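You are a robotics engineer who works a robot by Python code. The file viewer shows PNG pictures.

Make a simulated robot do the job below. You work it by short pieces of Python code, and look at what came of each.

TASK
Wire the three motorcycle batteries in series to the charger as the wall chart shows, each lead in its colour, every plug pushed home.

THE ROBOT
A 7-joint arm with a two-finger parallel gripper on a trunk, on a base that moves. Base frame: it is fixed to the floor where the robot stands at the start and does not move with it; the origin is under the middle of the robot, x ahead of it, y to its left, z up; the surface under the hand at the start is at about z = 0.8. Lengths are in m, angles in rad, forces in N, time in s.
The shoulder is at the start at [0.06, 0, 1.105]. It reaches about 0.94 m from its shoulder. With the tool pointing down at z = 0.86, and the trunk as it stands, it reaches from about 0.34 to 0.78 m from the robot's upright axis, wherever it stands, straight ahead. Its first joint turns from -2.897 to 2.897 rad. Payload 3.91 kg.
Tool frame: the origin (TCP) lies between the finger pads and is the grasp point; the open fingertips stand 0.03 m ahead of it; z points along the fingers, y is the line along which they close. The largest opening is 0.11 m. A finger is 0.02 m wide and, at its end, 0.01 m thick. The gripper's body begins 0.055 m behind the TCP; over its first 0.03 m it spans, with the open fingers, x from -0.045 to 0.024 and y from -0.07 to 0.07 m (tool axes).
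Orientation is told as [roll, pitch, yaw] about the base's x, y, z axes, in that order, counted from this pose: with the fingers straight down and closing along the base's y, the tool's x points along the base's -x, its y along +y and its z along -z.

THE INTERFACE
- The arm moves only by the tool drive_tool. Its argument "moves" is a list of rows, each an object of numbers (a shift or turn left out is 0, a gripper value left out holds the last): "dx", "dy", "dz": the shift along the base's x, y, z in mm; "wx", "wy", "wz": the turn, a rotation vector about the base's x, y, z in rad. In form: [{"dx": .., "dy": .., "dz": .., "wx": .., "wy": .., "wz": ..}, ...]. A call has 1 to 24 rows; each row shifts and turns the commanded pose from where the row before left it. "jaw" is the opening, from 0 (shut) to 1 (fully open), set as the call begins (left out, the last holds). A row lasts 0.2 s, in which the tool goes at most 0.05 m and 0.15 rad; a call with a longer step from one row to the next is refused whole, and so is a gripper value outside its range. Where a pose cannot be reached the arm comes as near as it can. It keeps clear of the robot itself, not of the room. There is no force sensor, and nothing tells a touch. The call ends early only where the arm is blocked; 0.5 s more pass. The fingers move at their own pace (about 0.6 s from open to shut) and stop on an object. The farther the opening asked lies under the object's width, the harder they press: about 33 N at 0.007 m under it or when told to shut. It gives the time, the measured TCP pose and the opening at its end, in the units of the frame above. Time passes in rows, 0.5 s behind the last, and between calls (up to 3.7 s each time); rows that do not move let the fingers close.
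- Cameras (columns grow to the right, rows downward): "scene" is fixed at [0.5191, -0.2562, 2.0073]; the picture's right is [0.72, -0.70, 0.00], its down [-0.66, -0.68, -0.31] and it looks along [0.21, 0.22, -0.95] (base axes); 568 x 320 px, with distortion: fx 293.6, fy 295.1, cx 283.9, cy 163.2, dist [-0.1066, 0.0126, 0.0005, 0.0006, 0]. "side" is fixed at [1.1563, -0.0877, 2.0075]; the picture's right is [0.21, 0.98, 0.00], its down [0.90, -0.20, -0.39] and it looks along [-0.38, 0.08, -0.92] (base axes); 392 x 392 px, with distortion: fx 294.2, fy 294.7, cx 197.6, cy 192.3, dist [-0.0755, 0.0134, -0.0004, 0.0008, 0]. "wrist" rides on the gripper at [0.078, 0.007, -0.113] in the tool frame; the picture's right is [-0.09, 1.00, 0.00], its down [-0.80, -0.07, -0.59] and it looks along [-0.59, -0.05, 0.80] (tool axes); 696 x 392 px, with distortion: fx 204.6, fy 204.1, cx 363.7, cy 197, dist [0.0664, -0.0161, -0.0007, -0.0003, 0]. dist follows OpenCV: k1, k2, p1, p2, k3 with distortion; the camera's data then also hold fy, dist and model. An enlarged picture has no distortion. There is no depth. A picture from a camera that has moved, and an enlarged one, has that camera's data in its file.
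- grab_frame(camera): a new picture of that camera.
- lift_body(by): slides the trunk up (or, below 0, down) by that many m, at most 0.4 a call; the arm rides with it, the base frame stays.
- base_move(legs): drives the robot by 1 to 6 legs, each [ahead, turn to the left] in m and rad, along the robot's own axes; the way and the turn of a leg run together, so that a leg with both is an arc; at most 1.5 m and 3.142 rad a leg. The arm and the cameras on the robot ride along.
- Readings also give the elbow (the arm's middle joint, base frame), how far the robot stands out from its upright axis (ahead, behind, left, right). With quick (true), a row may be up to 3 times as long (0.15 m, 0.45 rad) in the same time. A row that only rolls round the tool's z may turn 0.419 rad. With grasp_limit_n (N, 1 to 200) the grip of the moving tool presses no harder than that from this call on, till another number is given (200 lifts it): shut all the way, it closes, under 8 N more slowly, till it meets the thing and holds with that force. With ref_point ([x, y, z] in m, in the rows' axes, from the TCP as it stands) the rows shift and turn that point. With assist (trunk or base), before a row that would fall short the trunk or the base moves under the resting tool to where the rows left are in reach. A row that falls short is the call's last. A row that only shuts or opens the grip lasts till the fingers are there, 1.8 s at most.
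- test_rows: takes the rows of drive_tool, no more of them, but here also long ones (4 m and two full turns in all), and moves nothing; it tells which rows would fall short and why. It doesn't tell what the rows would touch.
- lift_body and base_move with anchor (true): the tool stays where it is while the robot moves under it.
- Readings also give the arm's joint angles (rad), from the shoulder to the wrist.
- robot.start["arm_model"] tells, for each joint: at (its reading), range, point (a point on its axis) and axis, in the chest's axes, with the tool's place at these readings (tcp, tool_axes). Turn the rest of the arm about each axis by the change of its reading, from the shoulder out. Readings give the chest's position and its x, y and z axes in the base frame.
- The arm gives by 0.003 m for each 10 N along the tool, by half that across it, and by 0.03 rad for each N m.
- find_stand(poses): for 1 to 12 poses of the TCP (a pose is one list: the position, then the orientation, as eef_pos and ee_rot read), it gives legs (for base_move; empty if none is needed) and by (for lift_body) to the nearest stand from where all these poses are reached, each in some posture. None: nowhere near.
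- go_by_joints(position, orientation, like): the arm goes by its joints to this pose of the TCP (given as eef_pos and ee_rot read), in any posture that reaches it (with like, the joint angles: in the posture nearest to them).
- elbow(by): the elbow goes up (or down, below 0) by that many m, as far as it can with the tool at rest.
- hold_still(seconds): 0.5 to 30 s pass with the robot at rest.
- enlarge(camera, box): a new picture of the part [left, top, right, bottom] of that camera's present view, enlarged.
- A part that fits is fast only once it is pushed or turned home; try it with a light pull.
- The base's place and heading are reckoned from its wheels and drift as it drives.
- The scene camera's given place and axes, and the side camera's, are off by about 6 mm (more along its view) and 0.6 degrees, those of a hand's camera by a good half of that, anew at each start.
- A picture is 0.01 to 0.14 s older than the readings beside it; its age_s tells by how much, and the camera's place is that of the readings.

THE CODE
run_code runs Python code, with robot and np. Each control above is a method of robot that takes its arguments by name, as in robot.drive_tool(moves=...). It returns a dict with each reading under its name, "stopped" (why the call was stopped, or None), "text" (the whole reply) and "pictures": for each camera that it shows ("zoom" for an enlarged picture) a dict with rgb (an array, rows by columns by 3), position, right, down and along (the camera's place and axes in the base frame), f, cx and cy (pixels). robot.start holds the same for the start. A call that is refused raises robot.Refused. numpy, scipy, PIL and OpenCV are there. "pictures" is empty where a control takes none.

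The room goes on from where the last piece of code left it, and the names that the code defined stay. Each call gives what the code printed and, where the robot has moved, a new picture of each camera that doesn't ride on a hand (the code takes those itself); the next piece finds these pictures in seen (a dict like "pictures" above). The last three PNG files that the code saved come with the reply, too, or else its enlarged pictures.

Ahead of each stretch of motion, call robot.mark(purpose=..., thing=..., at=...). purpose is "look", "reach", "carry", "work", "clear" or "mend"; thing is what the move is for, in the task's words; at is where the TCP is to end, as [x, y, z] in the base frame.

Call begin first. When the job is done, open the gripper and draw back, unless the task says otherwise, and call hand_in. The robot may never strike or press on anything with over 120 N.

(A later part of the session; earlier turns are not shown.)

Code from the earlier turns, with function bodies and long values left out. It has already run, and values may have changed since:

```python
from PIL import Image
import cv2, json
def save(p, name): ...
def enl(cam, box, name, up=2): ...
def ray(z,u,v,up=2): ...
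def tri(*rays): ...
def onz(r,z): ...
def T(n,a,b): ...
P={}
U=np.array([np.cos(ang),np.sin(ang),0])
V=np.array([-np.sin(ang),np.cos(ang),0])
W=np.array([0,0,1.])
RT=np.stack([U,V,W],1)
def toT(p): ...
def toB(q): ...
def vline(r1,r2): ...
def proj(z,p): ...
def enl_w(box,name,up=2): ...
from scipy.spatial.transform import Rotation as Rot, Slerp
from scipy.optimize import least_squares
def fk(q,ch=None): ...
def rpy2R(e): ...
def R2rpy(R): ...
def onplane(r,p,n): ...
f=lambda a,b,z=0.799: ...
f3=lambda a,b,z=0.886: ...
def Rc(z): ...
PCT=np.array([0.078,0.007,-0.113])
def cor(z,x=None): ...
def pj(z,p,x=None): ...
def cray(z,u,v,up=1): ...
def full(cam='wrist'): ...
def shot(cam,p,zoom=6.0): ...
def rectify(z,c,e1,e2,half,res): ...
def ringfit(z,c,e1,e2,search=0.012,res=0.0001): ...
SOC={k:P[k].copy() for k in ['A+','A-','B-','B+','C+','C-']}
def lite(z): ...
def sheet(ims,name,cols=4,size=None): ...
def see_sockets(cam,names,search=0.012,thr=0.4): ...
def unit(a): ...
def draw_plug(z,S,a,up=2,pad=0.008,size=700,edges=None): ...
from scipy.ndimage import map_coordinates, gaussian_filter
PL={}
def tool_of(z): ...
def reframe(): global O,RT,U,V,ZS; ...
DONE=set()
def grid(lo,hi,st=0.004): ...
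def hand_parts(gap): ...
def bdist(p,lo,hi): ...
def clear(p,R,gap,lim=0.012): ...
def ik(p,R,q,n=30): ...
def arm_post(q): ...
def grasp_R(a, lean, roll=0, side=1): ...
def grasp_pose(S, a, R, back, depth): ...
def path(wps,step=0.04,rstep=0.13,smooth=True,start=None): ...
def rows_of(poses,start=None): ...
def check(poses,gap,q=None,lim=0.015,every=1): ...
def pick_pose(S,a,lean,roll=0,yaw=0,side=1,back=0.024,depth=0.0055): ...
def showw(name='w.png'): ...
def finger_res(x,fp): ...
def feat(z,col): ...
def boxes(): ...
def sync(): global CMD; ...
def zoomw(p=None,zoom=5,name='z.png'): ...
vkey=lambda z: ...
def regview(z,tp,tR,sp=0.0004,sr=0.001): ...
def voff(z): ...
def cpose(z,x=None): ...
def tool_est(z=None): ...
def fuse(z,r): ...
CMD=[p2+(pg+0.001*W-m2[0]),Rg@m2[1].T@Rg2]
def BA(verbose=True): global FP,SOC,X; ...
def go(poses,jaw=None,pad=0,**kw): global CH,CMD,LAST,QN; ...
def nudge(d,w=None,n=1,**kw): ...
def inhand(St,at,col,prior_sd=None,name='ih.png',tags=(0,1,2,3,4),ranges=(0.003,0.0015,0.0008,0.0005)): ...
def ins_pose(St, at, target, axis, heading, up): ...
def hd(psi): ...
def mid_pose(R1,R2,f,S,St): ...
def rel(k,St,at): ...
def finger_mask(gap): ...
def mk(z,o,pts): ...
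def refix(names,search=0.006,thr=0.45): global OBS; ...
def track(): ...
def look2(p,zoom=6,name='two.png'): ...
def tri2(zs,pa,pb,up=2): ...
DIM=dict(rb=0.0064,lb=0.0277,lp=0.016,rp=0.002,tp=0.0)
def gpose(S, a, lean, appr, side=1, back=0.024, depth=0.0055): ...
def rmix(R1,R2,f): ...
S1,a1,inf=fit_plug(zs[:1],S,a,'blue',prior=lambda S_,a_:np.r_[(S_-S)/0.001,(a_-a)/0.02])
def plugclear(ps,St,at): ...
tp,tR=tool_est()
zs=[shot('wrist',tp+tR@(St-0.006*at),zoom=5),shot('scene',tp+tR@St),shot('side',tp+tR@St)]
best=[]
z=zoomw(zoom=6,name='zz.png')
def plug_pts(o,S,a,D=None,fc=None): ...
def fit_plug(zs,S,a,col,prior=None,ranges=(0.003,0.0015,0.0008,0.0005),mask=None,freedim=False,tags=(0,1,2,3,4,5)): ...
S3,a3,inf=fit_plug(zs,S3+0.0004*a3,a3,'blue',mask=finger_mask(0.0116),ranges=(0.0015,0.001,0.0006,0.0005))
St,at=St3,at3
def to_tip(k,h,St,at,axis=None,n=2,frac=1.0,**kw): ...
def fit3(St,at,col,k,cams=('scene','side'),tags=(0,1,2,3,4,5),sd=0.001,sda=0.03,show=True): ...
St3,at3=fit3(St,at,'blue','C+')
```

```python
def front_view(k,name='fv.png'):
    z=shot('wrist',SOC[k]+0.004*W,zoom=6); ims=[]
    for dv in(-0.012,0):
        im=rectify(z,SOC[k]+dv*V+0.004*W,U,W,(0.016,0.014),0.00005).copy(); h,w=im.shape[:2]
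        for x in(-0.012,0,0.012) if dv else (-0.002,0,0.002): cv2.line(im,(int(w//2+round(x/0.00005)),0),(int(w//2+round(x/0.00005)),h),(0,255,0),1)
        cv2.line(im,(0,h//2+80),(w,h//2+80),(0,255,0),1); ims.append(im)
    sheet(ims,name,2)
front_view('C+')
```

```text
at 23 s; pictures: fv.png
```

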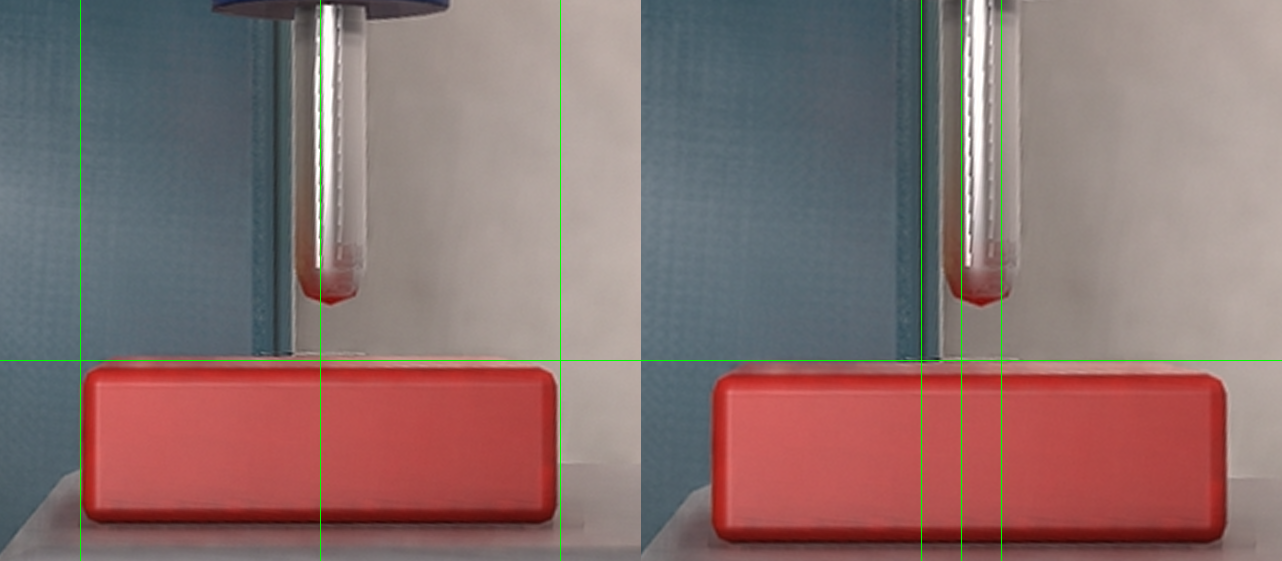

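```python
St,at=St3,at3
c0=CMD[0]-0.0007*U+0.0007*V
r=go([(c0-0.001*W,CMD[1]),(c0-0.0035*W,CMD[1]),(c0-0.0065*W,CMD[1])])
refix(['ch+','ch-'],thr=0.5)
St3,at3=fit3(St,at,'blue','C+',tags=(0,2,3,5))
front_view('C+')
```

```text
t 23.9 tcp [ 0.2705 -0.0272  0.9309] err mm [ 0.45 -0.01  1.27] rot mrad [-0.2 -1.3  1.8] gap 0.0119 q [ 52  90  74 103 -25   6 -70] rack 0.301 chest z 1.1048
wrist [-0.55 -1.05  2.85  3.74  1.22  3.68] sd [0.17 0.26 0.24 0.98 0.89 0.48]
rms mm 0.033 max 0.137 A- view offs [0.58 0.75 0.61 1.37 0.9  0.88] finger [ 0.0541 -0.2806 -0.1989]
used ['ch-']
in hand [14.836  -0.1513 33.3405] [ 0.9531 -0.0082  0.3024] lean 17.6 {'sd': array([0.06, 0.07, 0.02, 0.07, 0.07]), 'D': '', 'rms': 0.49}
tip - socket (u,v,z mm) [ 0.15  0.14 -3.34] shoulder [ 0.09  0.2  12.66] axis [ 0.0037 -0.0039 -1.    ]
at 24 s; pictures: scene, side, rings.png, z.png, fv.png
```

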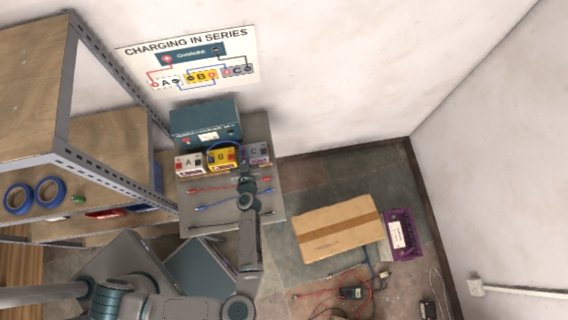

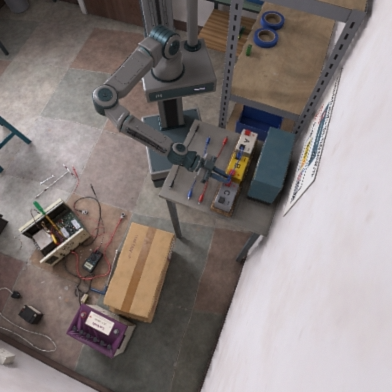

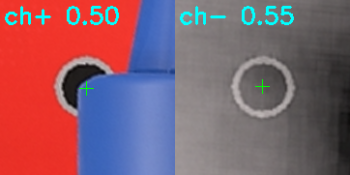

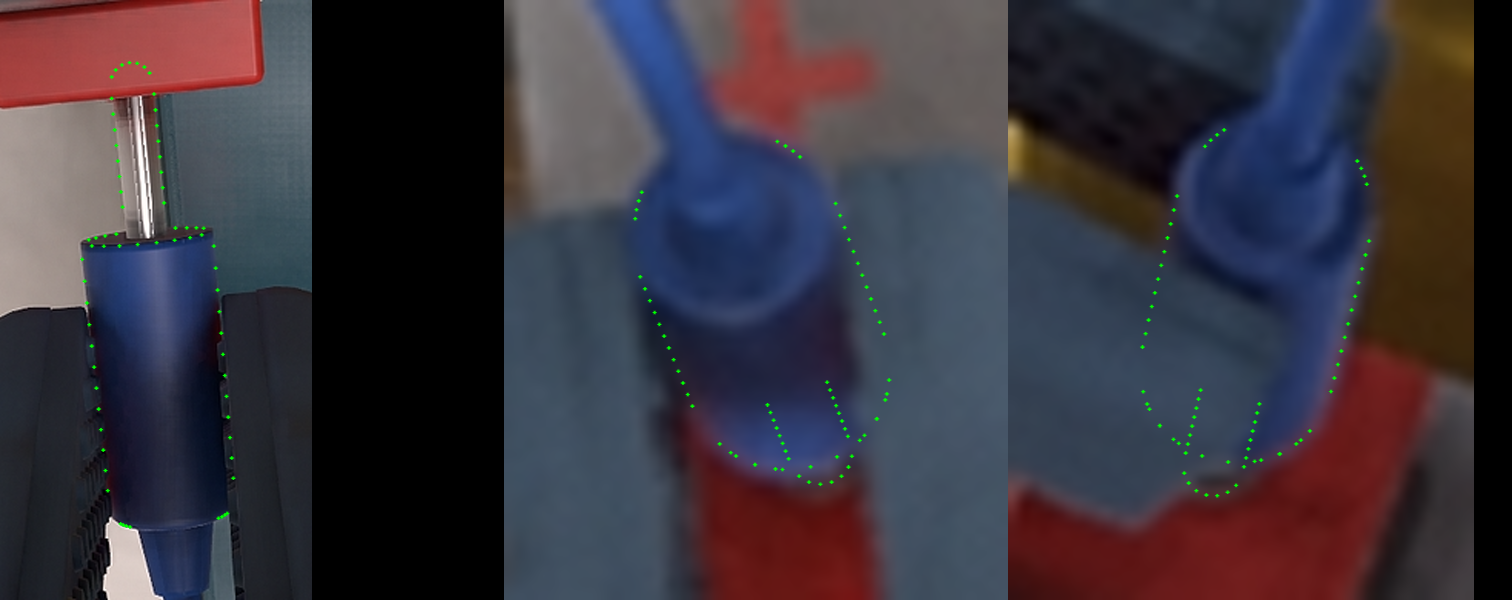

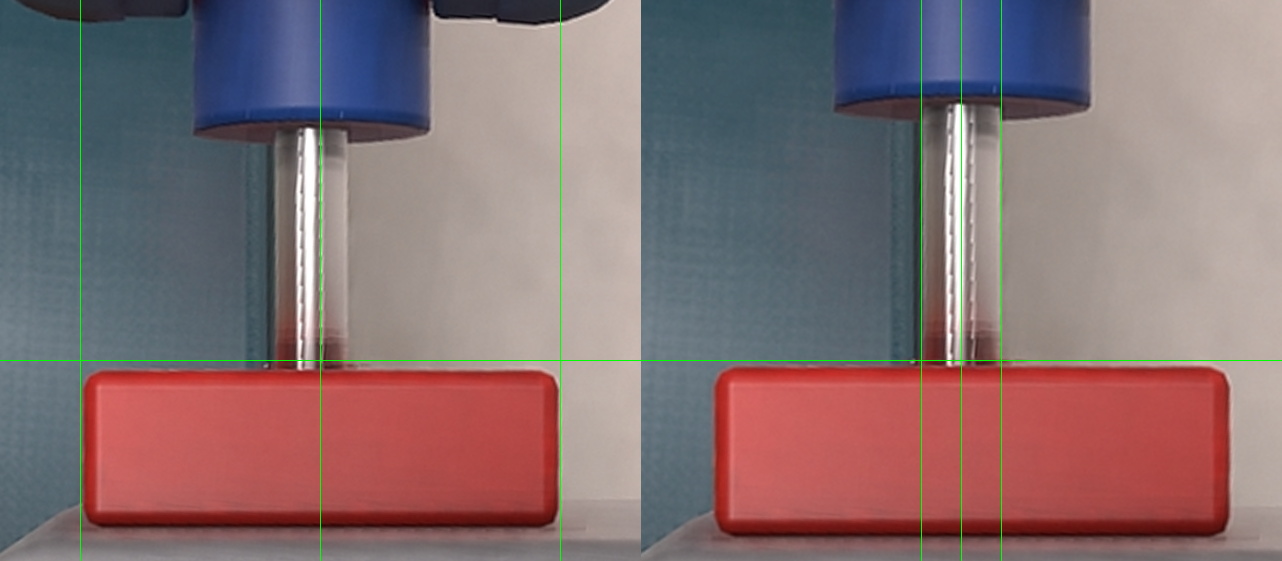

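```python
c0=CMD[0].copy()
r=go([(c0-d*W,CMD[1]) for d in(0.004,0.008,0.012,0.015,0.017)])
refix(['ch-'],thr=0.45)
St3,at3=fit3(St,at,'blue','C+',tags=(0,3))
front_view('C+')
```

```text
t 25.3 tcp [ 0.2695 -0.0275  0.9175] err mm [-0.54 -0.32  4.86] rot mrad [ 7.7 -1.4  0.7] gap 0.0119 q [ 52  93  74 102 -26   6 -72] rack 0.301 chest z 1.1048
wrist [-0.54 -1.04  2.88  3.84  1.13  3.62] sd [0.17 0.26 0.24 0.98 0.89 0.48]
rms mm 0.033 max 0.137 A- view offs [0.62 0.71 0.62 1.37 0.92 0.87] finger [ 0.049  -0.2824 -0.1936]
used ['ch-']
in hand [14.854   0.0462 33.0238] [0.9581 0.0023 0.2864] lean 16.6 {'sd': array([0.11, 0.12, 0.04, 0.08, 0.15]), 'D': '', 'rms': 0.31}
tip - socket (u,v,z mm) [ -0.31  -0.39 -16.06] shoulder [-0.2  -0.19 -0.06] axis [-0.007  -0.0124 -0.9999]
at 25 s; pictures: scene, side, rings.png, z.png, fv.png
```

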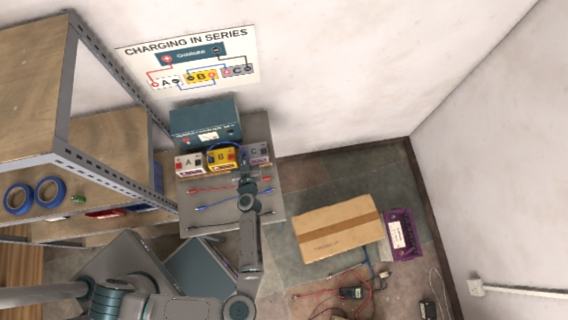

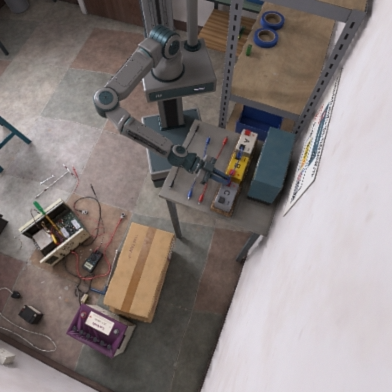

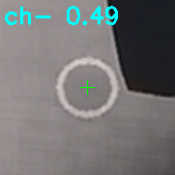

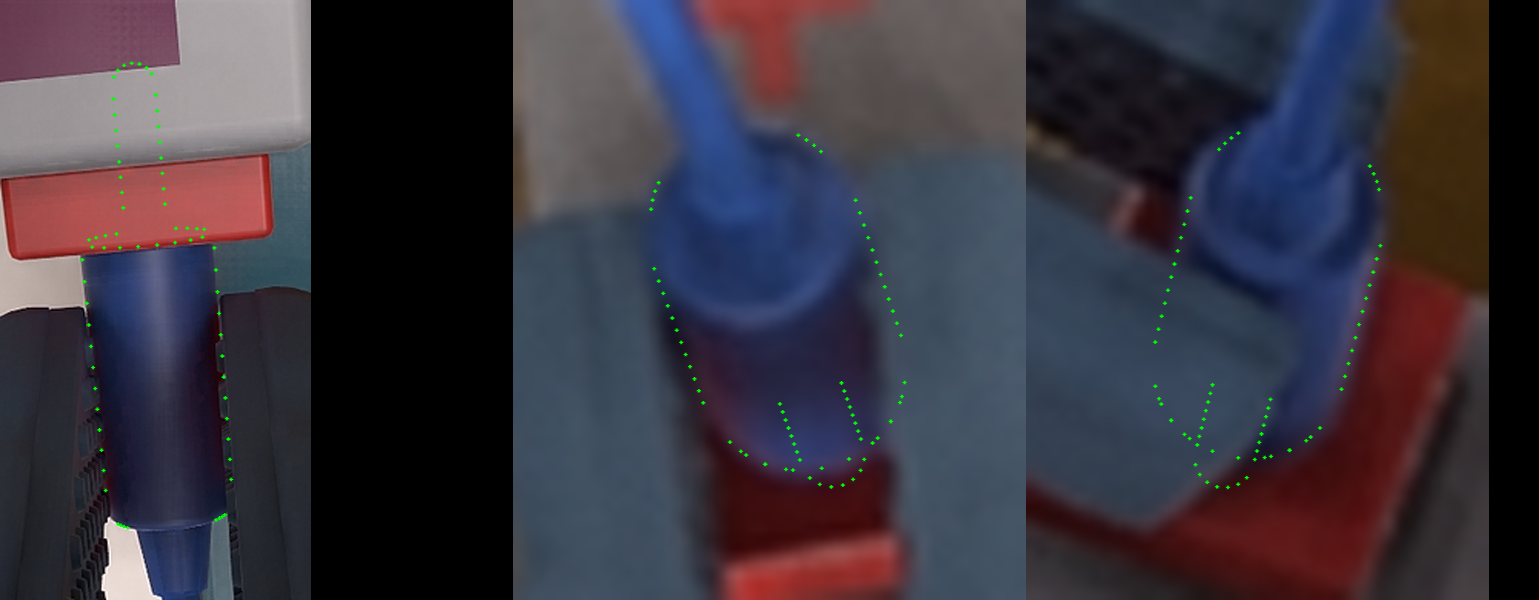

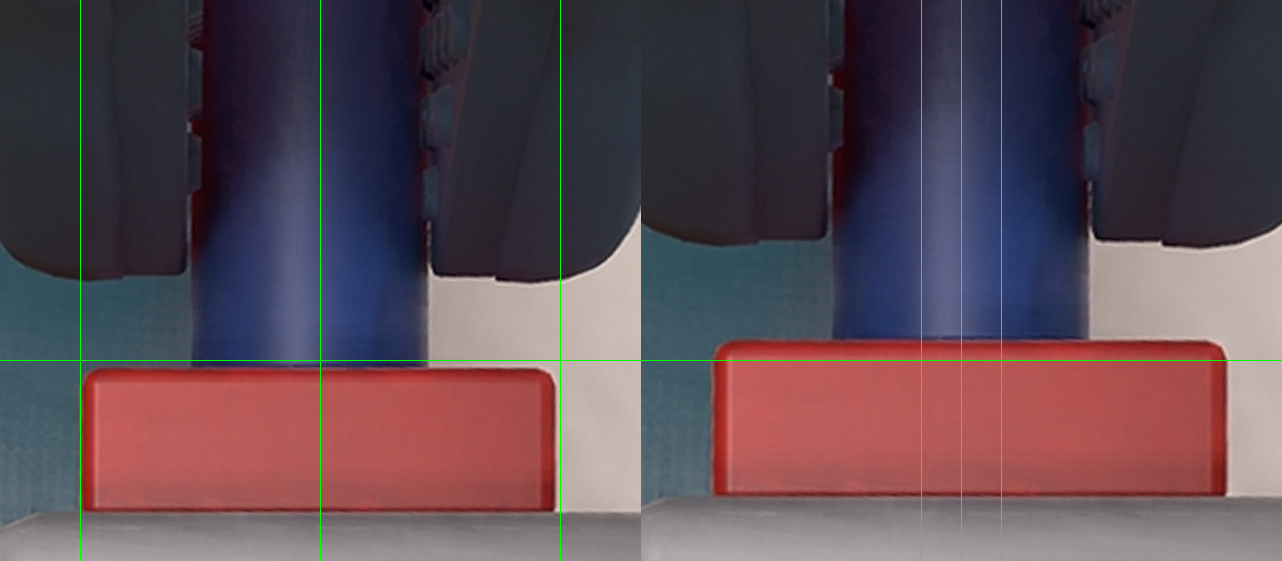

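```python
r=nudge(0.006*W,n=2)
refix(['ch-'],thr=0.45)
St3,at3=fit3(St,at,'blue','C+',tags=(0,3)); track()
front_view('C+')
def seat(k,col,cams=('wrist',),axis=None):
    axis=-W if axis is None else axis
    zs=[z for z in (shot(c,SOC[k]-0.014*axis,zoom=5) for c in cams) if z is not None]
    def pr(S_,a_):
        d=S_-SOC[k]; return np.r_[(d-(d@axis)*axis)/0.0003,(a_-axis)/0.003]
    S,a,inf=fit_plug(zs,SOC[k],axis,col,prior=pr,tags=(0,3),ranges=(0.0015,0.001,0.0006))
    print(k,'shoulder',np.round(RT.T@(S-SOC[k])*1000,2),inf); return [draw_plug(z,S,a,size=500) for z in zs]
ims=seat('B-','blue',('side','scene'))+seat('C+','blue',('side','scene'))
```

```text
t 25.9 tcp [ 0.2699 -0.0275  0.9178] err mm [-0.16 -0.44 -0.83] rot mrad [-1.8 -0.9 -1. ] gap 0.0119 q [ 52  92  73 103 -26   5 -71] rack 0.301 chest z 1.1046
wrist [-0.53 -1.03  2.88  3.89  1.08  3.57] sd [0.17 0.26 0.24 0.98 0.88 0.48]
rms mm 0.033 max 0.136 A- view offs [0.64 0.7  0.63 1.37 0.94 0.88] finger [ 0.0484 -0.2828 -0.194 ]
used ['ch-']
in hand [14.5615 -0.1539 33.595 ] [ 0.9522 -0.0094  0.3052] lean 17.8 {'sd': array([0.11, 0.12, 0.04, 0.09, 0.15]), 'D': '', 'rms': 0.37}
tip - socket (u,v,z mm) [  0.15   0.08 -15.97] shoulder [0.08 0.12 0.03] axis [ 0.0042 -0.0021 -1.    ]
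19.7 est-cmd [-0.63 -1.24  0.49] [-1.4  2.  -2.3]  cam/eef/fk - est [array([ 1.1, -0.3, -1.1]), array([ 0.5,  1.2, -0.1]), array([-1.2, -0.7,  0.9])]
22.0 est-cmd [-0.66  0.43 -0.71] [ 2.5 -1.6  0.5]  cam/eef/fk - est [array([ 0.1, -0. ,  0.2]), array([ 0.3,  0.3, -0.4]), array([-0.5, -1.2,  1.6])]
23.1 est-cmd [0.38 0.47 0.18] [-2.7  0.1  1.4]  cam/eef/fk - est [array([ 0.7,  0.8, -1.1]), array([ 0.5, -0.4, -0.5]), array([-1.8, -0.9,  0.7])]
23.9 est-cmd [0.17 0.14 0.54] [-1.  -1.5  2.1]  cam/eef/fk - est [array([ 0.7,  0.9, -0.5]), array([ 1.8, -0.1,  0.3]), array([-1.1, -1. ,  1.9])]
25.3 est-cmd [ 0.03 -0.18  4.51] [ 7.3 -1.3  0.1]  cam/eef/fk - est [array([ 0.6, -0.5, -0.2]), array([-0.2,  0.7,  0.3]), array([-1.8, -0.5,  0.8])]
25.9 est-cmd [ 0.09 -0.31 -1.27] [-2.4 -0.8 -1.3]  cam/eef/fk - est [array([ 0.4, -0.3, -0.7]), array([-0.2,  1.1,  0.4]), array([-0.8, -0.9,  1.4])]
B- shoulder [ 0.05 -0.37  0.56] {'sd': array([0.08, 0.1 , 0.36, 0.06, 0.06]), 'D': '', 'rms': 0.38}
C+ shoulder [0.06 0.11 0.53] {'sd': array([0.09, 0.09, 0.39, 0.06, 0.06]), 'D': '', 'rms': 0.46}
at 26 s; pictures: scene, side, rings.png, z.png, fv.png
```

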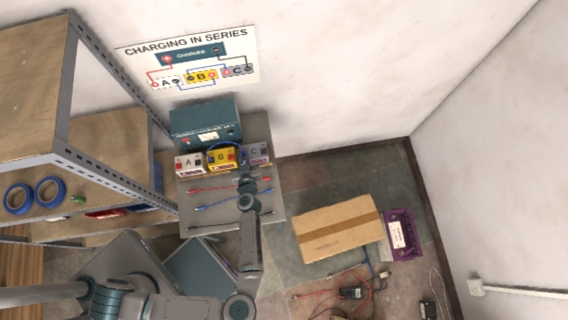

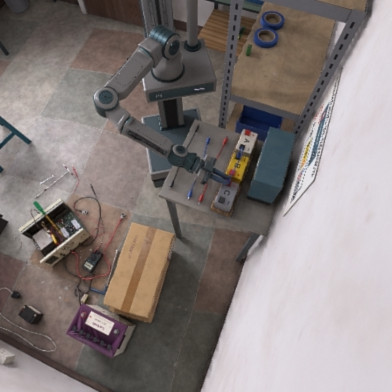

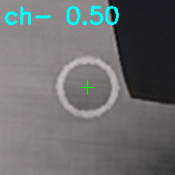

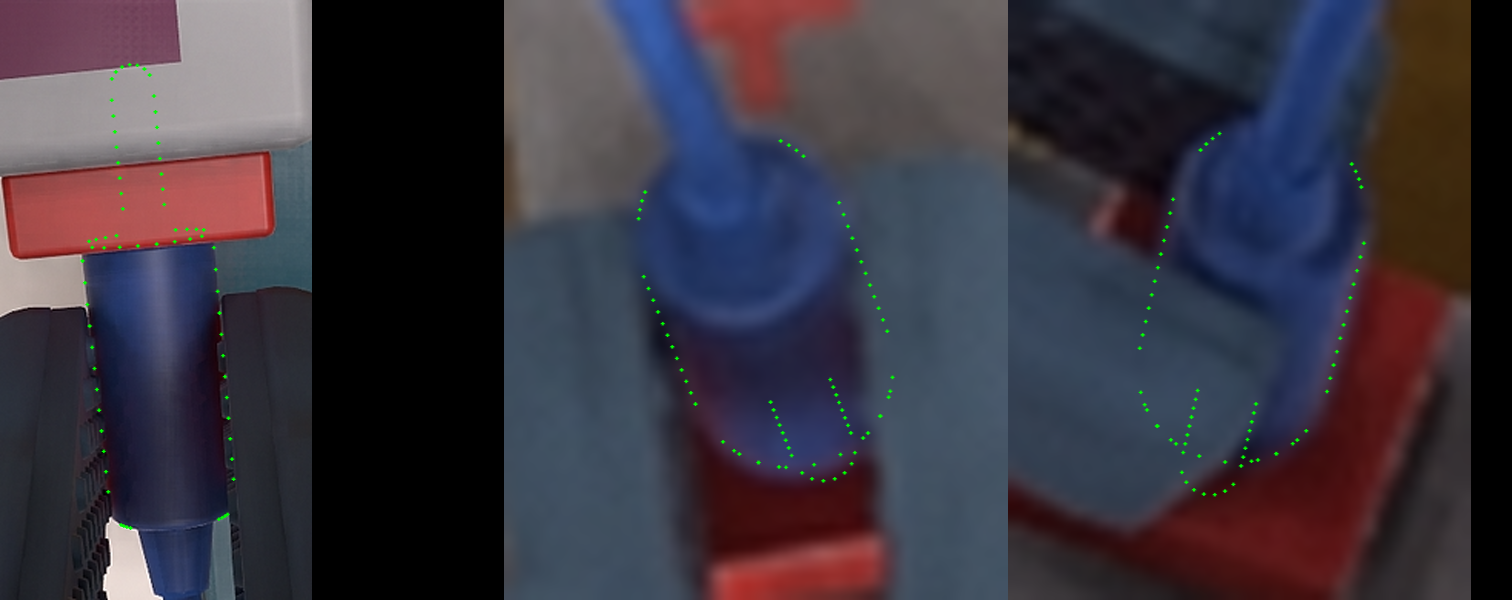

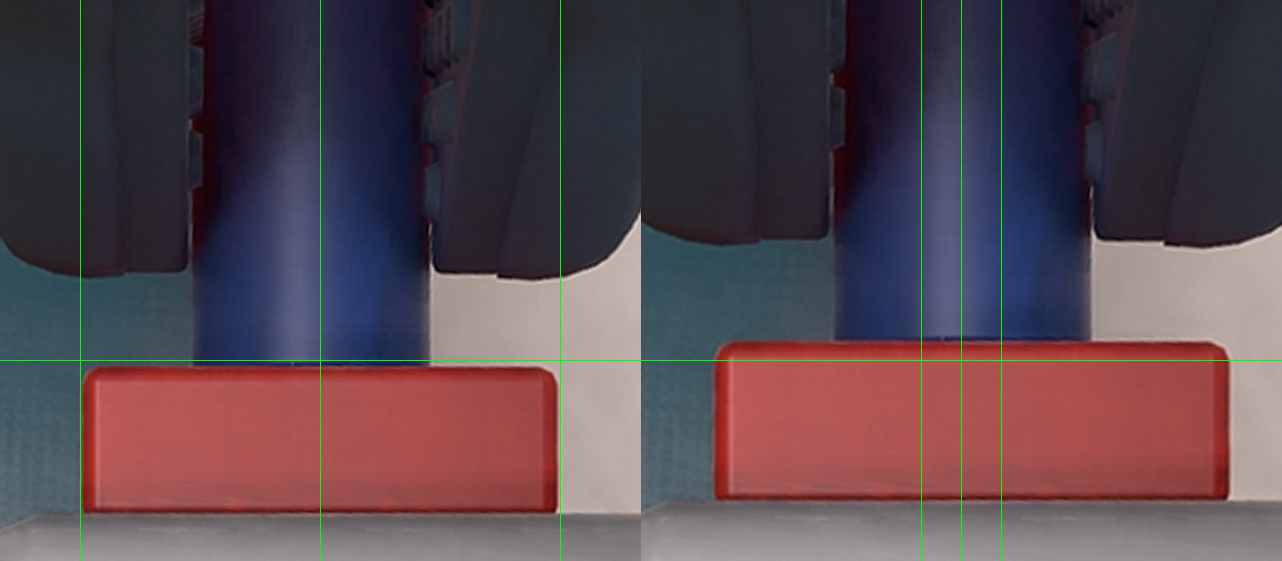

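```python
DONE.add('C+')
def flat_plug(nm,col,sgn,cams=('scene','side'),S=None,a=None,ranges=(0.005,0.003,0.0015,0.001,0.0006)):
    if S is None:
        b=P[nm+' body']; t=P[nm+' tip']; a=unit((t-b)*[1,1,0]); S=b+0.014*a+(SOC['A+']-P['A+']); S[2]=0.8065
    zs=[shot(c,S-0.008*a,zoom=5 if c=='wrist' else 6) for c in cams]
    S,a,inf=fit_plug(zs,S,a,col,prior=lambda S,a:[a[2]/0.003,(S[2]-0.8064)/0.0002],ranges=ranges); PL[nm]=(S,a); print(nm,toT(S),RT.T@a,inf)
    sheet([draw_plug(z,S,a,size=500) for z in zs],'z.png',3); return S,a
S,a=flat_plug('blu2 R','blue',1)
pg,Rg=gpose(S,unit(a*[1,1,0]),20,-W,side=1,back=0.0245,depth=0.0055)
c=(CMD[0]-0.001*W,CMD[1])
pre=pg-0.03*Rg[:,2]
w1=(c[0]-0.03*V+0.008*W,c[1]); w2=(toB([0.305,-0.115,0.925]),rmix(c[1],Rg,0.6)); w3=(pg-0.055*Rg[:,2],rmix(c[1],Rg,0.96))
ps=path([w1,w2,w3,(pre,Rg)],step=0.025,rstep=0.14,start=c); check(ps,0.022,lim=0.02)
print(robot.test_rows(moves=rows_of(ps))['text'])
```

```text
blu2 R [ 0.3572 -0.1434  0.8063] [0.9965 0.0837 0.0008] {'sd': array([0.07, 0.08, 0.14, 0.09, 0.07]), 'D': '', 'rms': 0.47}
0 [ 0.27  -0.04   0.921] [ 54  92  73 104 -26   6 -71] rack 0.301 {'fingers/C': np.float64(18.9), 'fingers/C+': np.float64(9.7), 'fingers/plugC+': np.float64(4.7)}
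1 [ 0.27  -0.06   0.926] [ 57  90  73 105 -26   8 -72] rack 0.301 {}
2 [ 0.271 -0.069  0.926] [ 57  87  72 104 -28  13 -73] rack 0.301 {}
3 [ 0.274 -0.077  0.926] [ 56  84  72 103 -30  17 -75] rack 0.301 {}
4 [ 0.278 -0.084  0.926] [ 55  81  71 102 -31  22 -77] rack 0.301 {}
5 [ 0.282 -0.089  0.926] [ 53  78  70 100 -33  26 -79] rack 0.301 {}
6 [ 0.287 -0.094  0.925] [ 52  75  69  98 -36  30 -81] rack 0.301 {}
7 [ 0.292 -0.099  0.925] [ 50  73  68  97 -38  33 -83] rack 0.301 {}
8 [ 0.296 -0.103  0.925] [ 48  70  67  95 -40  36 -85] rack 0.301 {}
9 [ 0.301 -0.107  0.925] [ 47  68  65  95 -43  39 -87] rack 0.301 {}
10 [ 0.304 -0.112  0.925] [ 45  66  64  94 -46  41 -89] rack 0.301 {}
11 [ 0.306 -0.118  0.925] [ 43  64  62  94 -49  42 -90] rack 0.301 {}
12 [ 0.307 -0.125  0.922] [ 41  61  60  95 -53  43 -91] rack 0.301 {}
13 [ 0.308 -0.132  0.917] [ 39  59  57  97 -57  43 -92] rack 0.301 {}
14 [ 0.309 -0.139  0.909] [ 37  58  54  98 -62  43 -92] rack 0.297 {}
15 [ 0.31  -0.144  0.9  ] [ 34  56  51 100 -67  42 -91] rack 0.291 {}
16 [ 0.312 -0.147  0.889] [ 31  55  47 101 -73  42 -90] rack 0.284 {}
17 [ 0.318 -0.147  0.871] [ 28  56  43 101 -80  42 -88] rack 0.275 {}
18 [ 0.322 -0.146  0.861] [ 26  57  41 100 -82  42 -87] rack 0.272 {}
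every row is in reach
at 26 s; pictures: scene, side, z.png
```

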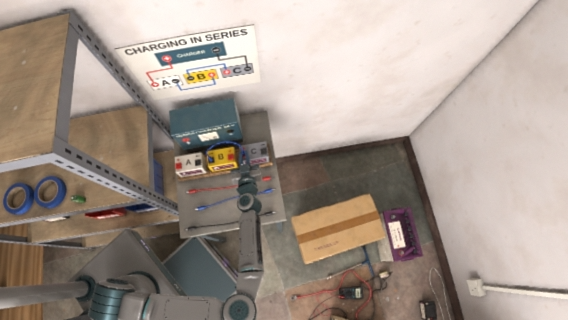

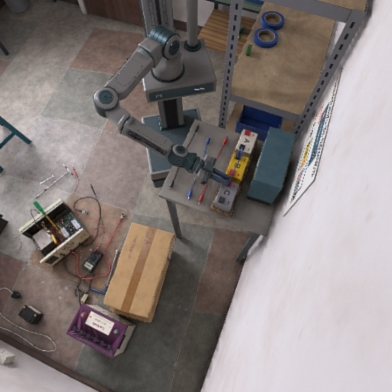

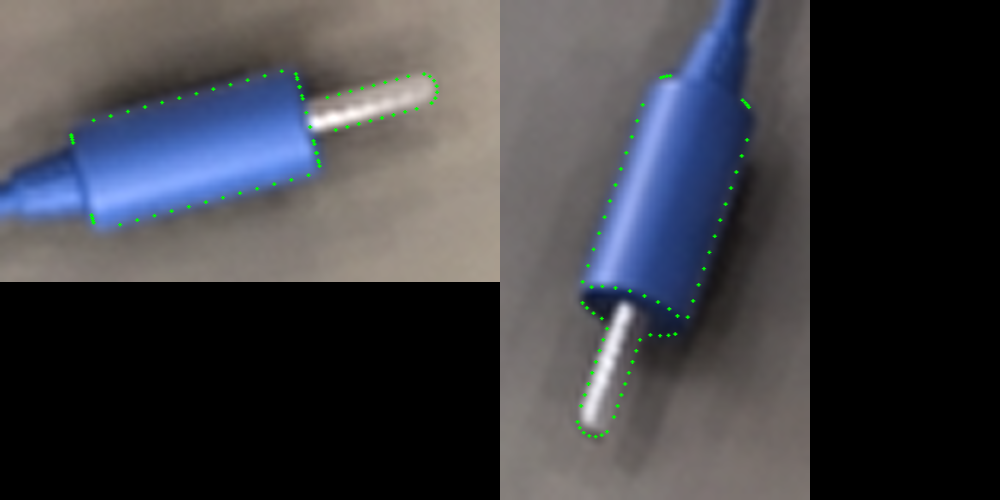

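```python
robot.mark(purpose='clear',thing='blue lead plug in battery C plus',at=[float(x) for x in w1[0]])
r=go([c],jaw=0.21)
robot.mark(purpose='reach',thing='right plug of the second blue lead',at=[float(x) for x in pg])
ps=path([w1,w2,w3,(pg-0.009*Rg[:,2],Rg)],step=0.025,rstep=0.14)+[(pg-0.003*Rg[:,2],Rg),(pg,Rg)]
r=go(ps)
showw()
refix(['C-','B+'],thr=0.55)
tp,tR=tool_est()
z=shot('wrist',S-0.008*a,zoom=5)
S1,a1,inf=fit_plug([z],S,a,'blue',prior=lambda S,a:[a[2]/0.003,(S[2]-0.8064)/0.0002],mask=finger_mask(0.023)); print(toT(S1),RT.T@a1,inf,'in tool',tR.T@(S1-tp)*1000,tR.T@a1,clear(tp,tR,0.023))
Image.fromarray(draw_plug(z,S1,a1,size=700,pad=0.012)).save('z.png')
```

```text
t 26.5 tcp [ 0.2698 -0.0269  0.9186] err mm [-0.2  0.1  1. ] rot mrad [ 2.5 -1.   1.7] gap 0.0224 q [ 52  92  73 102 -26   6 -71] rack 0.301 chest z 1.1048
t 31.0 tcp [ 0.3308 -0.1466  0.8333] err mm [-1.14 -1.08  0.94] rot mrad [ 0.3  1.8 -0.8] gap 0.0224 q [ 23  59  36  98 -82  38 -87] rack 0.265 chest z 1.1046
wrist [-0.53 -1.03  2.88  3.89  1.08  3.57] sd [0.17 0.26 0.24 0.98 0.88 0.48]
rms mm 0.033 max 0.136 A- view offs [0.64 0.7  0.63 1.37 0.94 0.88] finger [ 0.0484 -0.2828 -0.194 ]
Traceback (most recent call last):
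  File "code51", line 8, in <module>
    refix(['C-','B+'],thr=0.55)
    ~~~~~^^^^^^^^^^^^^^^^^^^^^^
  File "code29", line 18, in refix
    sheet(ims,'rings.png',8,175); print('used',[c[0] for c in cand])
    ~~~~~^^^^^^^^^^^^^^^^^^^^^^^
  File "code9", line 54, in sheet
    h=max(i.shape[0] for i in ims); w=max(i.shape[1] for i in ims); rows=(len(ims)+cols-1)//cols
ValueError: max() iterable argument is empty
at 31 s; pictures: scene, side, w.png
```

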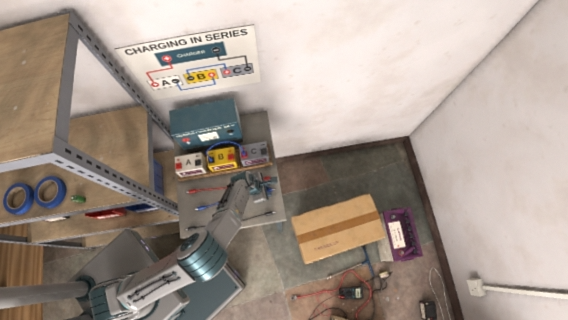

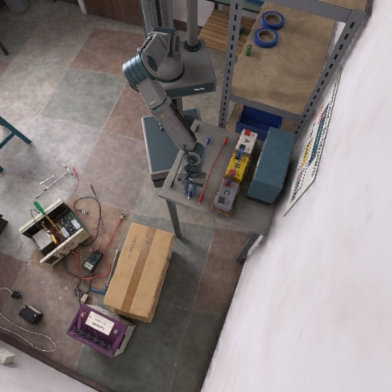

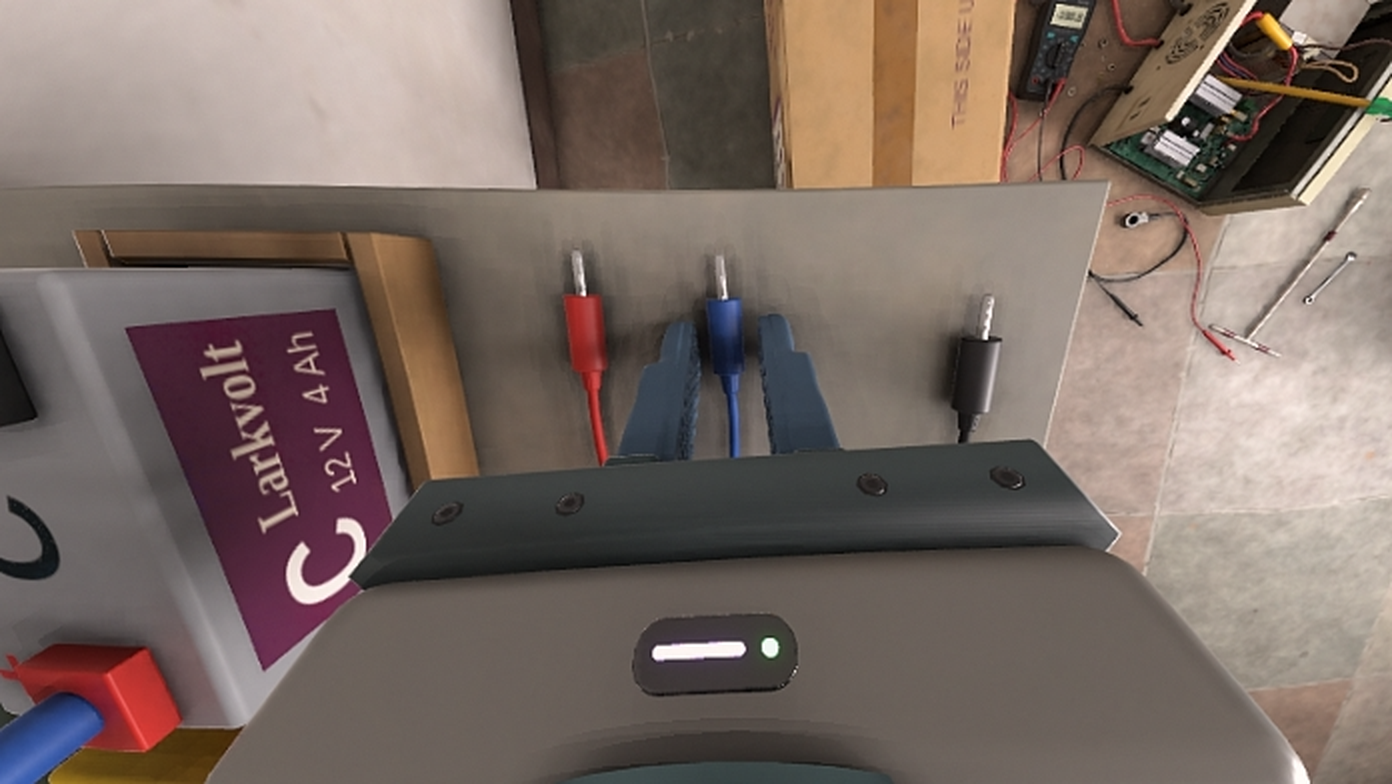

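```python
_sheet=sheet
def sheet(ims,*a,**k):
    if len(ims): _sheet(ims,*a,**k)
tp,tR=tool_est()
z=shot('wrist',S-0.008*a,zoom=5)
S1,a1,inf=fit_plug([z],S,a,'blue',prior=lambda S,a:[a[2]/0.003,(S[2]-0.8064)/0.0006],mask=finger_mask(0.023)); print(toT(S1),RT.T@a1,inf,'in tool',tR.T@(S1-tp)*1000,tR.T@a1,clear(tp,tR,0.023))
St=tR.T@(S1-tp); at=tR.T@a1
def grasp_info(St,at,side=1):
    c=np.array([-side*0.01,0,0.03])-St; dn=unit(np.array([0,0,1.])-at[2]*at); print('back',round(-c@at*1000,1),'depth',round(c@dn*1000,1),'y',round((St-0.016*at)[1]*1000,1))
    return -c@at,c@dn,(St-0.016*at)[1]
bk,dp,yy=grasp_info(St,at)
```

```text
[ 0.357  -0.144   0.8069] [ 0.9967  0.0808 -0.0066] {'sd': array([0.03, 0.03, 0.18, 0.04, 0.05]), 'D': '', 'rms': 1.08} in tool [15.7297 -0.4755 33.7646] [0.938  0.0021 0.3466] {'fingers/table': np.float64(1.7)}
back 25.4 depth 5.4 y -0.5
at 31 s; pictures: 301_zoom.png
```

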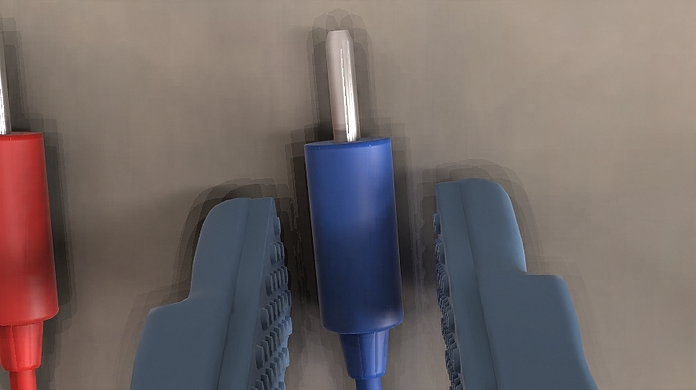

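```python
r=go([],jaw=0,pad=2)
St[1]=0; at[1]=0; at=unit(at)
St,at=inhand(St,at,'blue',prior_sd=(0.0005,0.003),tags=(0,1,2,3,4,5)); grasp_info(St,at)
pi_,Ri=ins_pose(St,at,SOC['B+'],-W,hd(0),0.016+0.005)
S0=CMD[0]+CMD[1]@St
w1=mid_pose(CMD[1],Ri,0.03,S0+0.02*W-0.003*U,St)
w2=mid_pose(CMD[1],Ri,0.35,toB([0.305,-0.125,0.885]),St)
w3=mid_pose(CMD[1],Ri,0.8,toB([0.235,-0.065,0.92]),St)
w4=mid_pose(CMD[1],Ri,0.98,toB([0.216,-0.018,0.921]),St)
ps=path([w1,w2,w3,w4,(pi_,Ri)],step=0.022,rstep=0.13); check(ps,0.012,lim=0.02); plugclear(ps,St,at)
print(robot.test_rows(moves=rows_of(ps))['text'])
```

```text
t 31.8 tcp [ 0.3307 -0.1466  0.8328] err mm [-1.25 -1.02  0.38] rot mrad [ 0.2  2.6 -0.8] gap 0.0114 q [ 23  59  36  98 -82  38 -87] rack 0.265 chest z 1.1046
in hand [15.7013  0.2571 33.2564] [0.9356 0.005  0.3531] lean 20.7 {'sd': array([0.03, 0.04, 0.2 , 0.07, 0.06]), 'D': '', 'rms': 0.96}
back 25.2 depth 6.0 y 0.2
0 [ 0.331 -0.146  0.844] [ 25  58  38  97 -79  38 -89] rack 0.268 {'fingers/table': np.float64(12.1)}
1 [ 0.328 -0.145  0.862] [ 28  57  42  97 -73  39 -91] rack 0.276 {}
2 [ 0.322 -0.144  0.877] [ 31  57  45  97 -66  39 -93] rack 0.284 {}
3 [ 0.315 -0.141  0.891] [ 34  57  49  97 -61  40 -93] rack 0.292 {}
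4 [ 0.306 -0.137  0.902] [ 37  58  52  98 -56  40 -93] rack 0.297 {}
5 [ 0.298 -0.134  0.912] [ 40  58  55  98 -52  39 -91] rack 0.301 {}
6 [ 0.29  -0.13   0.919] [ 42  59  57  99 -48  38 -90] rack 0.301 {}
7 [ 0.282 -0.126  0.926] [ 44  60  60 100 -44  37 -88] rack 0.301 {}
8 [ 0.275 -0.121  0.932] [ 47  61  62 101 -41  35 -86] rack 0.301 {}
9 [ 0.267 -0.116  0.938] [ 49  63  64 103 -38  32 -84] rack 0.301 {}
10 [ 0.259 -0.11   0.943] [ 50  64  65 104 -35  29 -81] rack 0.301 {}
11 [ 0.251 -0.104  0.947] [ 52  66  66 106 -33  26 -79] rack 0.301 {}
12 [ 0.244 -0.096  0.95 ] [ 53  68  67 108 -31  22 -77] rack 0.301 {}
13 [ 0.237 -0.088  0.951] [ 54  70  68 110 -29  17 -74] rack 0.301 {}
14 [ 0.23  -0.079  0.951] [ 55  72  69 112 -27  12 -72] rack 0.301 {}
15 [ 0.223 -0.067  0.951] [ 54  75  69 113 -25   7 -70] rack 0.29 {}
16 [ 0.218 -0.052  0.949] [ 54  78  69 114 -23   1 -68] rack 0.279 {}
17 [ 0.215 -0.034  0.945] [ 52  81  69 114 -22  -3 -67] rack 0.272 {}
18 [ 0.215 -0.026  0.941] [ 51  82  69 113 -22  -4 -67] rack 0.271 {}
plug clearance [11.2, 28.1, 41.5, 53.5, 64.0, 72.6, 78.0, 81.9, 78.3, 74.7, 69.8, 63.7, 57.4, 50.8, 42.0, 30.1, 20.9, 9.0, 5.0]
every row is in reach
at 32 s; pictures: scene, side, ih.png
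```

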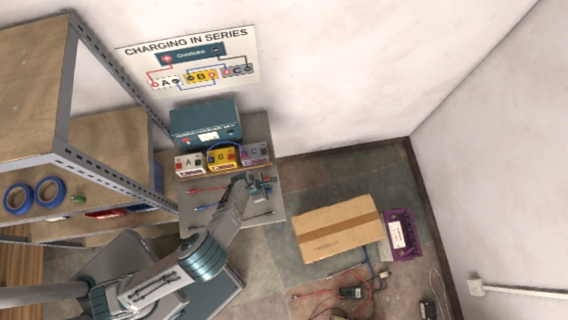

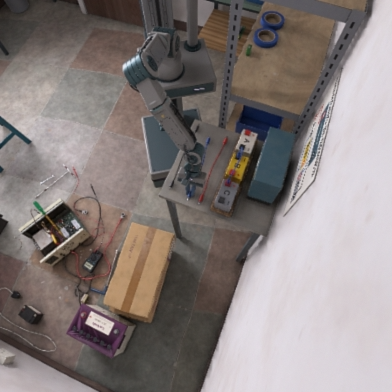

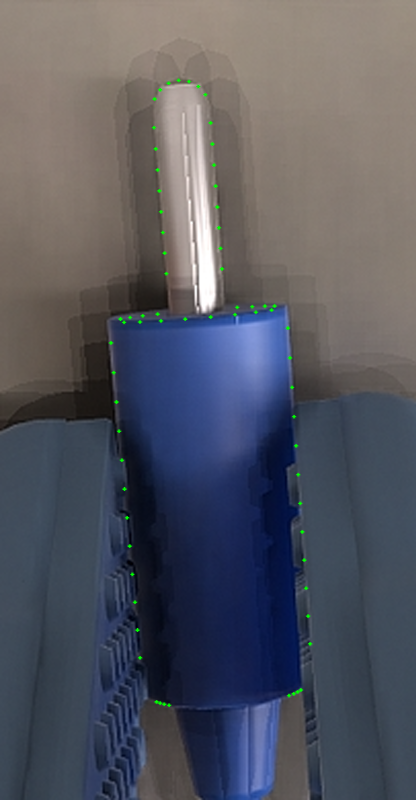

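```python
St=np.array([0.0155,0.0001,0.0338]); at=unit([0.938,0.002,0.346])
pi_,Ri=ins_pose(St,at,SOC['B+'],-W,hd(0),0.016+0.0045)
ps=path([w1,w2,w3,w4,(pi_+0.001*W-0.002*V,Ri)],step=0.022,rstep=0.13)+[(pi_,Ri)]
robot.mark(purpose='carry',thing='second blue lead plug to battery B plus',at=[float(x) for x in pi_-0.021*W])
r=go(ps); showw()
refix(list(SOC),thr=0.5)
St3,at3=fit3(St,at,'blue','B+')
front_view('B+')
```

```text
t 36.1 tcp [ 0.2157 -0.0251  0.9407] err mm [0.53 1.31 0.8 ] rot mrad [0.6 1.3 5.6] gap 0.0115 q [ 51  83  69 113 -23  -4 -67] rack 0.273 chest z 1.1061
wrist [-0.52 -1.    2.81  3.84  1.03  3.57] sd [0.16 0.26 0.24 0.98 0.86 0.46]
rms mm 0.031 max 0.123 ch+ view offs [0.62 0.69 0.88 1.28 0.93 0.8 ] finger [ 0.0578 -0.2822 -0.2403]
used ['A-', 'B+', 'ch+']
in hand [15.6787  0.1667 33.4862] [ 0.9426 -0.0024  0.3338] lean 19.5 {'sd': array([0.07, 0.09, 0.02, 0.05, 0.07]), 'D': '', 'rms': 0.57}
tip - socket (u,v,z mm) [-0.36 -0.11  4.93] shoulder [-0.41  0.1  20.93] axis [ 0.003  -0.0129 -0.9999]
at 36 s; pictures: scene, side, rings.png, z.png, fv.png
```

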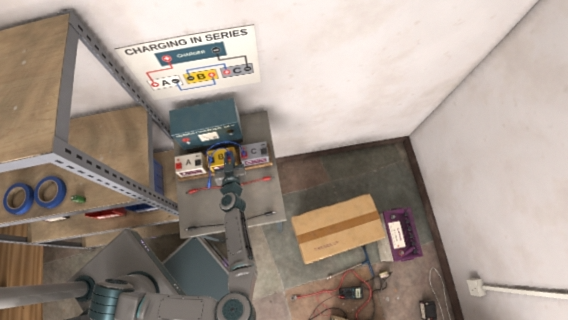

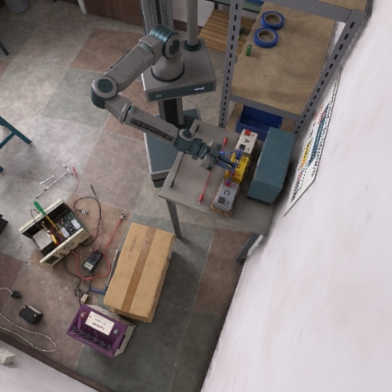

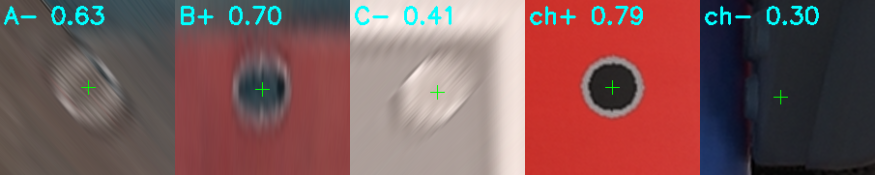

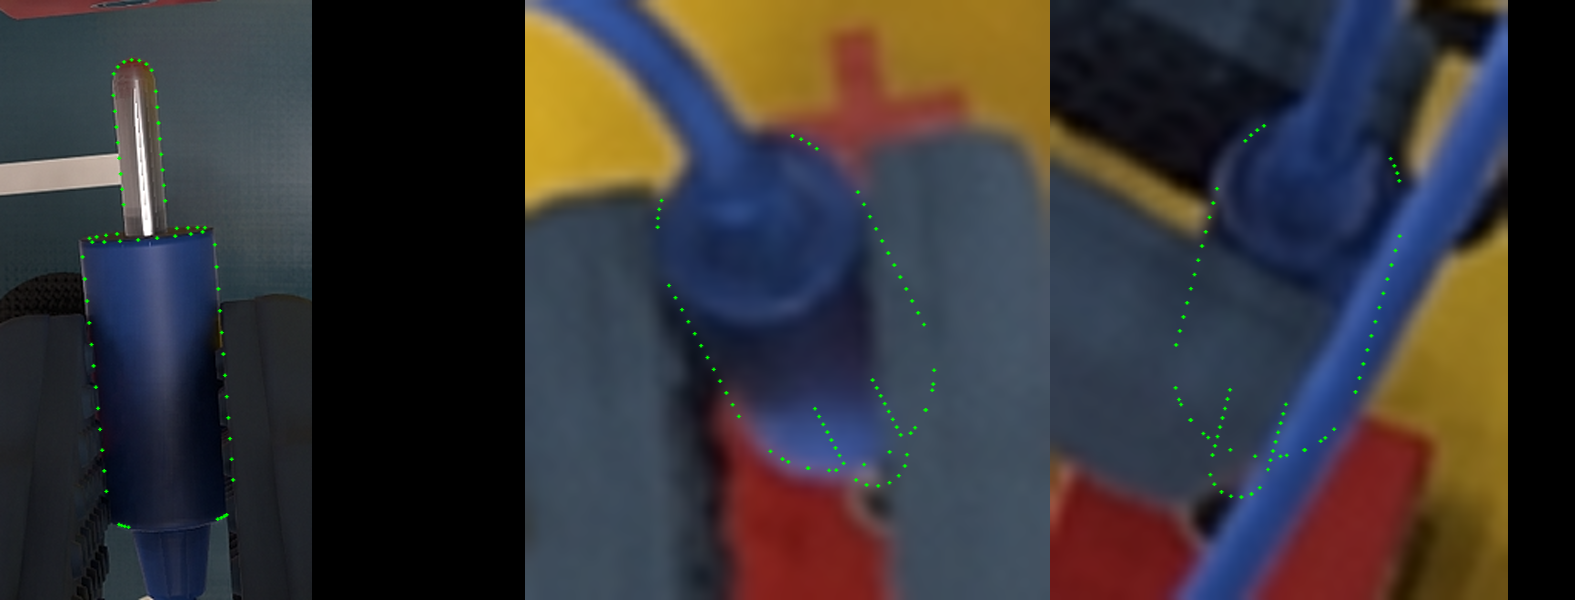

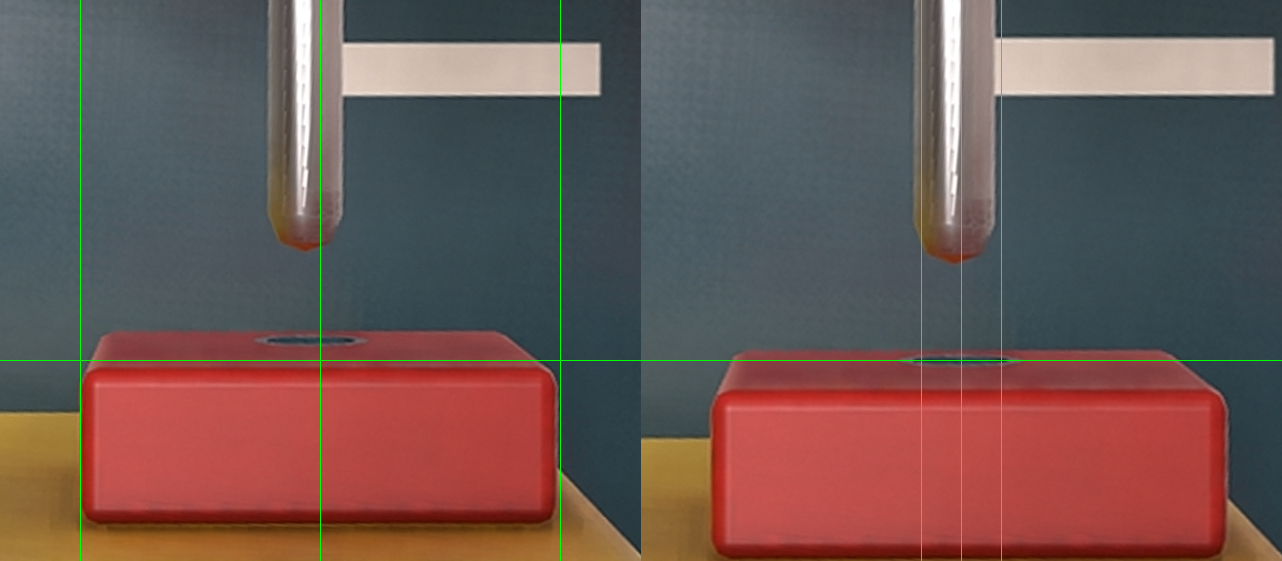

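```python
St,at=St3,at3
def enter(k,St,at,axis=None,depth=0.004,wa=0.55):
    axis=-W if axis is None else axis
    tp,tR=tool_est(); tt=St+DIM['lp']*at
    act=tp+tR@tt-SOC[k]; cmd=CMD[0]+CMD[1]@tt-SOC[k]; print('actual',RT.T@act*1000,'commanded',RT.T@cmd*1000)
    off=wa*act+(1-wa)*cmd; lat=off-(off@axis)*axis; h=-cmd@axis
    am=unit(wa*tR@at+(1-wa)*CMD[1]@at); R=Rot.from_rotvec(np.cross(am,axis)).as_matrix()@CMD[1]
    tc=CMD[0]+CMD[1]@tt-lat
    ds=[max(h-0.003,0.0007),max(h-0.0005,0.002),h+depth/2,h+depth]
    return go([(tc+d*axis-R@tt,R) for d in ds])
def press(k,St,at,axis=None,over=0.0045):
    axis=-W if axis is None else axis
    h=-(CMD[0]+CMD[1]@St-SOC[k])@axis+0.0003+over; c0=CMD[0].copy()
    return go([(c0+f*h*axis,CMD[1]) for f in(0.24,0.48,0.7,0.88,1.0)])
robot.mark(purpose='work',thing='second blue lead plug into battery B plus',at=[float(x) for x in CMD[0]-0.021*W])
r=enter('B+',St,at)
refix(['ch+','ch-'],thr=0.55)
St3,at3=fit3(St,at,'blue','B+',tags=(0,2,3,5))
front_view('B+')
```

```text
actual [-0.3569 -0.1088  4.9298] commanded [-0.0637 -0.6125  4.4095]
t 37.3 tcp [ 0.2153 -0.0253  0.9319] err mm [-0.17  1.33  0.8 ] rot mrad [ 0.7 -4.   1.4] gap 0.0114 q [ 51  85  69 113 -24  -5 -68] rack 0.272 chest z 1.1061
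wrist [-0.53 -0.99  2.79  3.83  1.09  3.58] sd [0.16 0.26 0.24 0.98 0.86 0.46]
rms mm 0.031 max 0.124 ch+ view offs [0.6  0.69 0.85 1.28 0.91 0.79] finger [ 0.0601 -0.2821 -0.2537]
used ['ch+']
in hand [16.0118  0.4235 32.8712] [0.9444 0.016  0.3283] lean 19.2 {'sd': array([0.07, 0.08, 0.02, 0.07, 0.07]), 'D': '', 'rms': 0.44}
tip - socket (u,v,z mm) [-0.74  0.16 -3.38] shoulder [-0.52  0.25 12.62] axis [-0.0135 -0.0053 -0.9999]
at 37 s; pictures: scene, side, rings.png, z.png, fv.png
```

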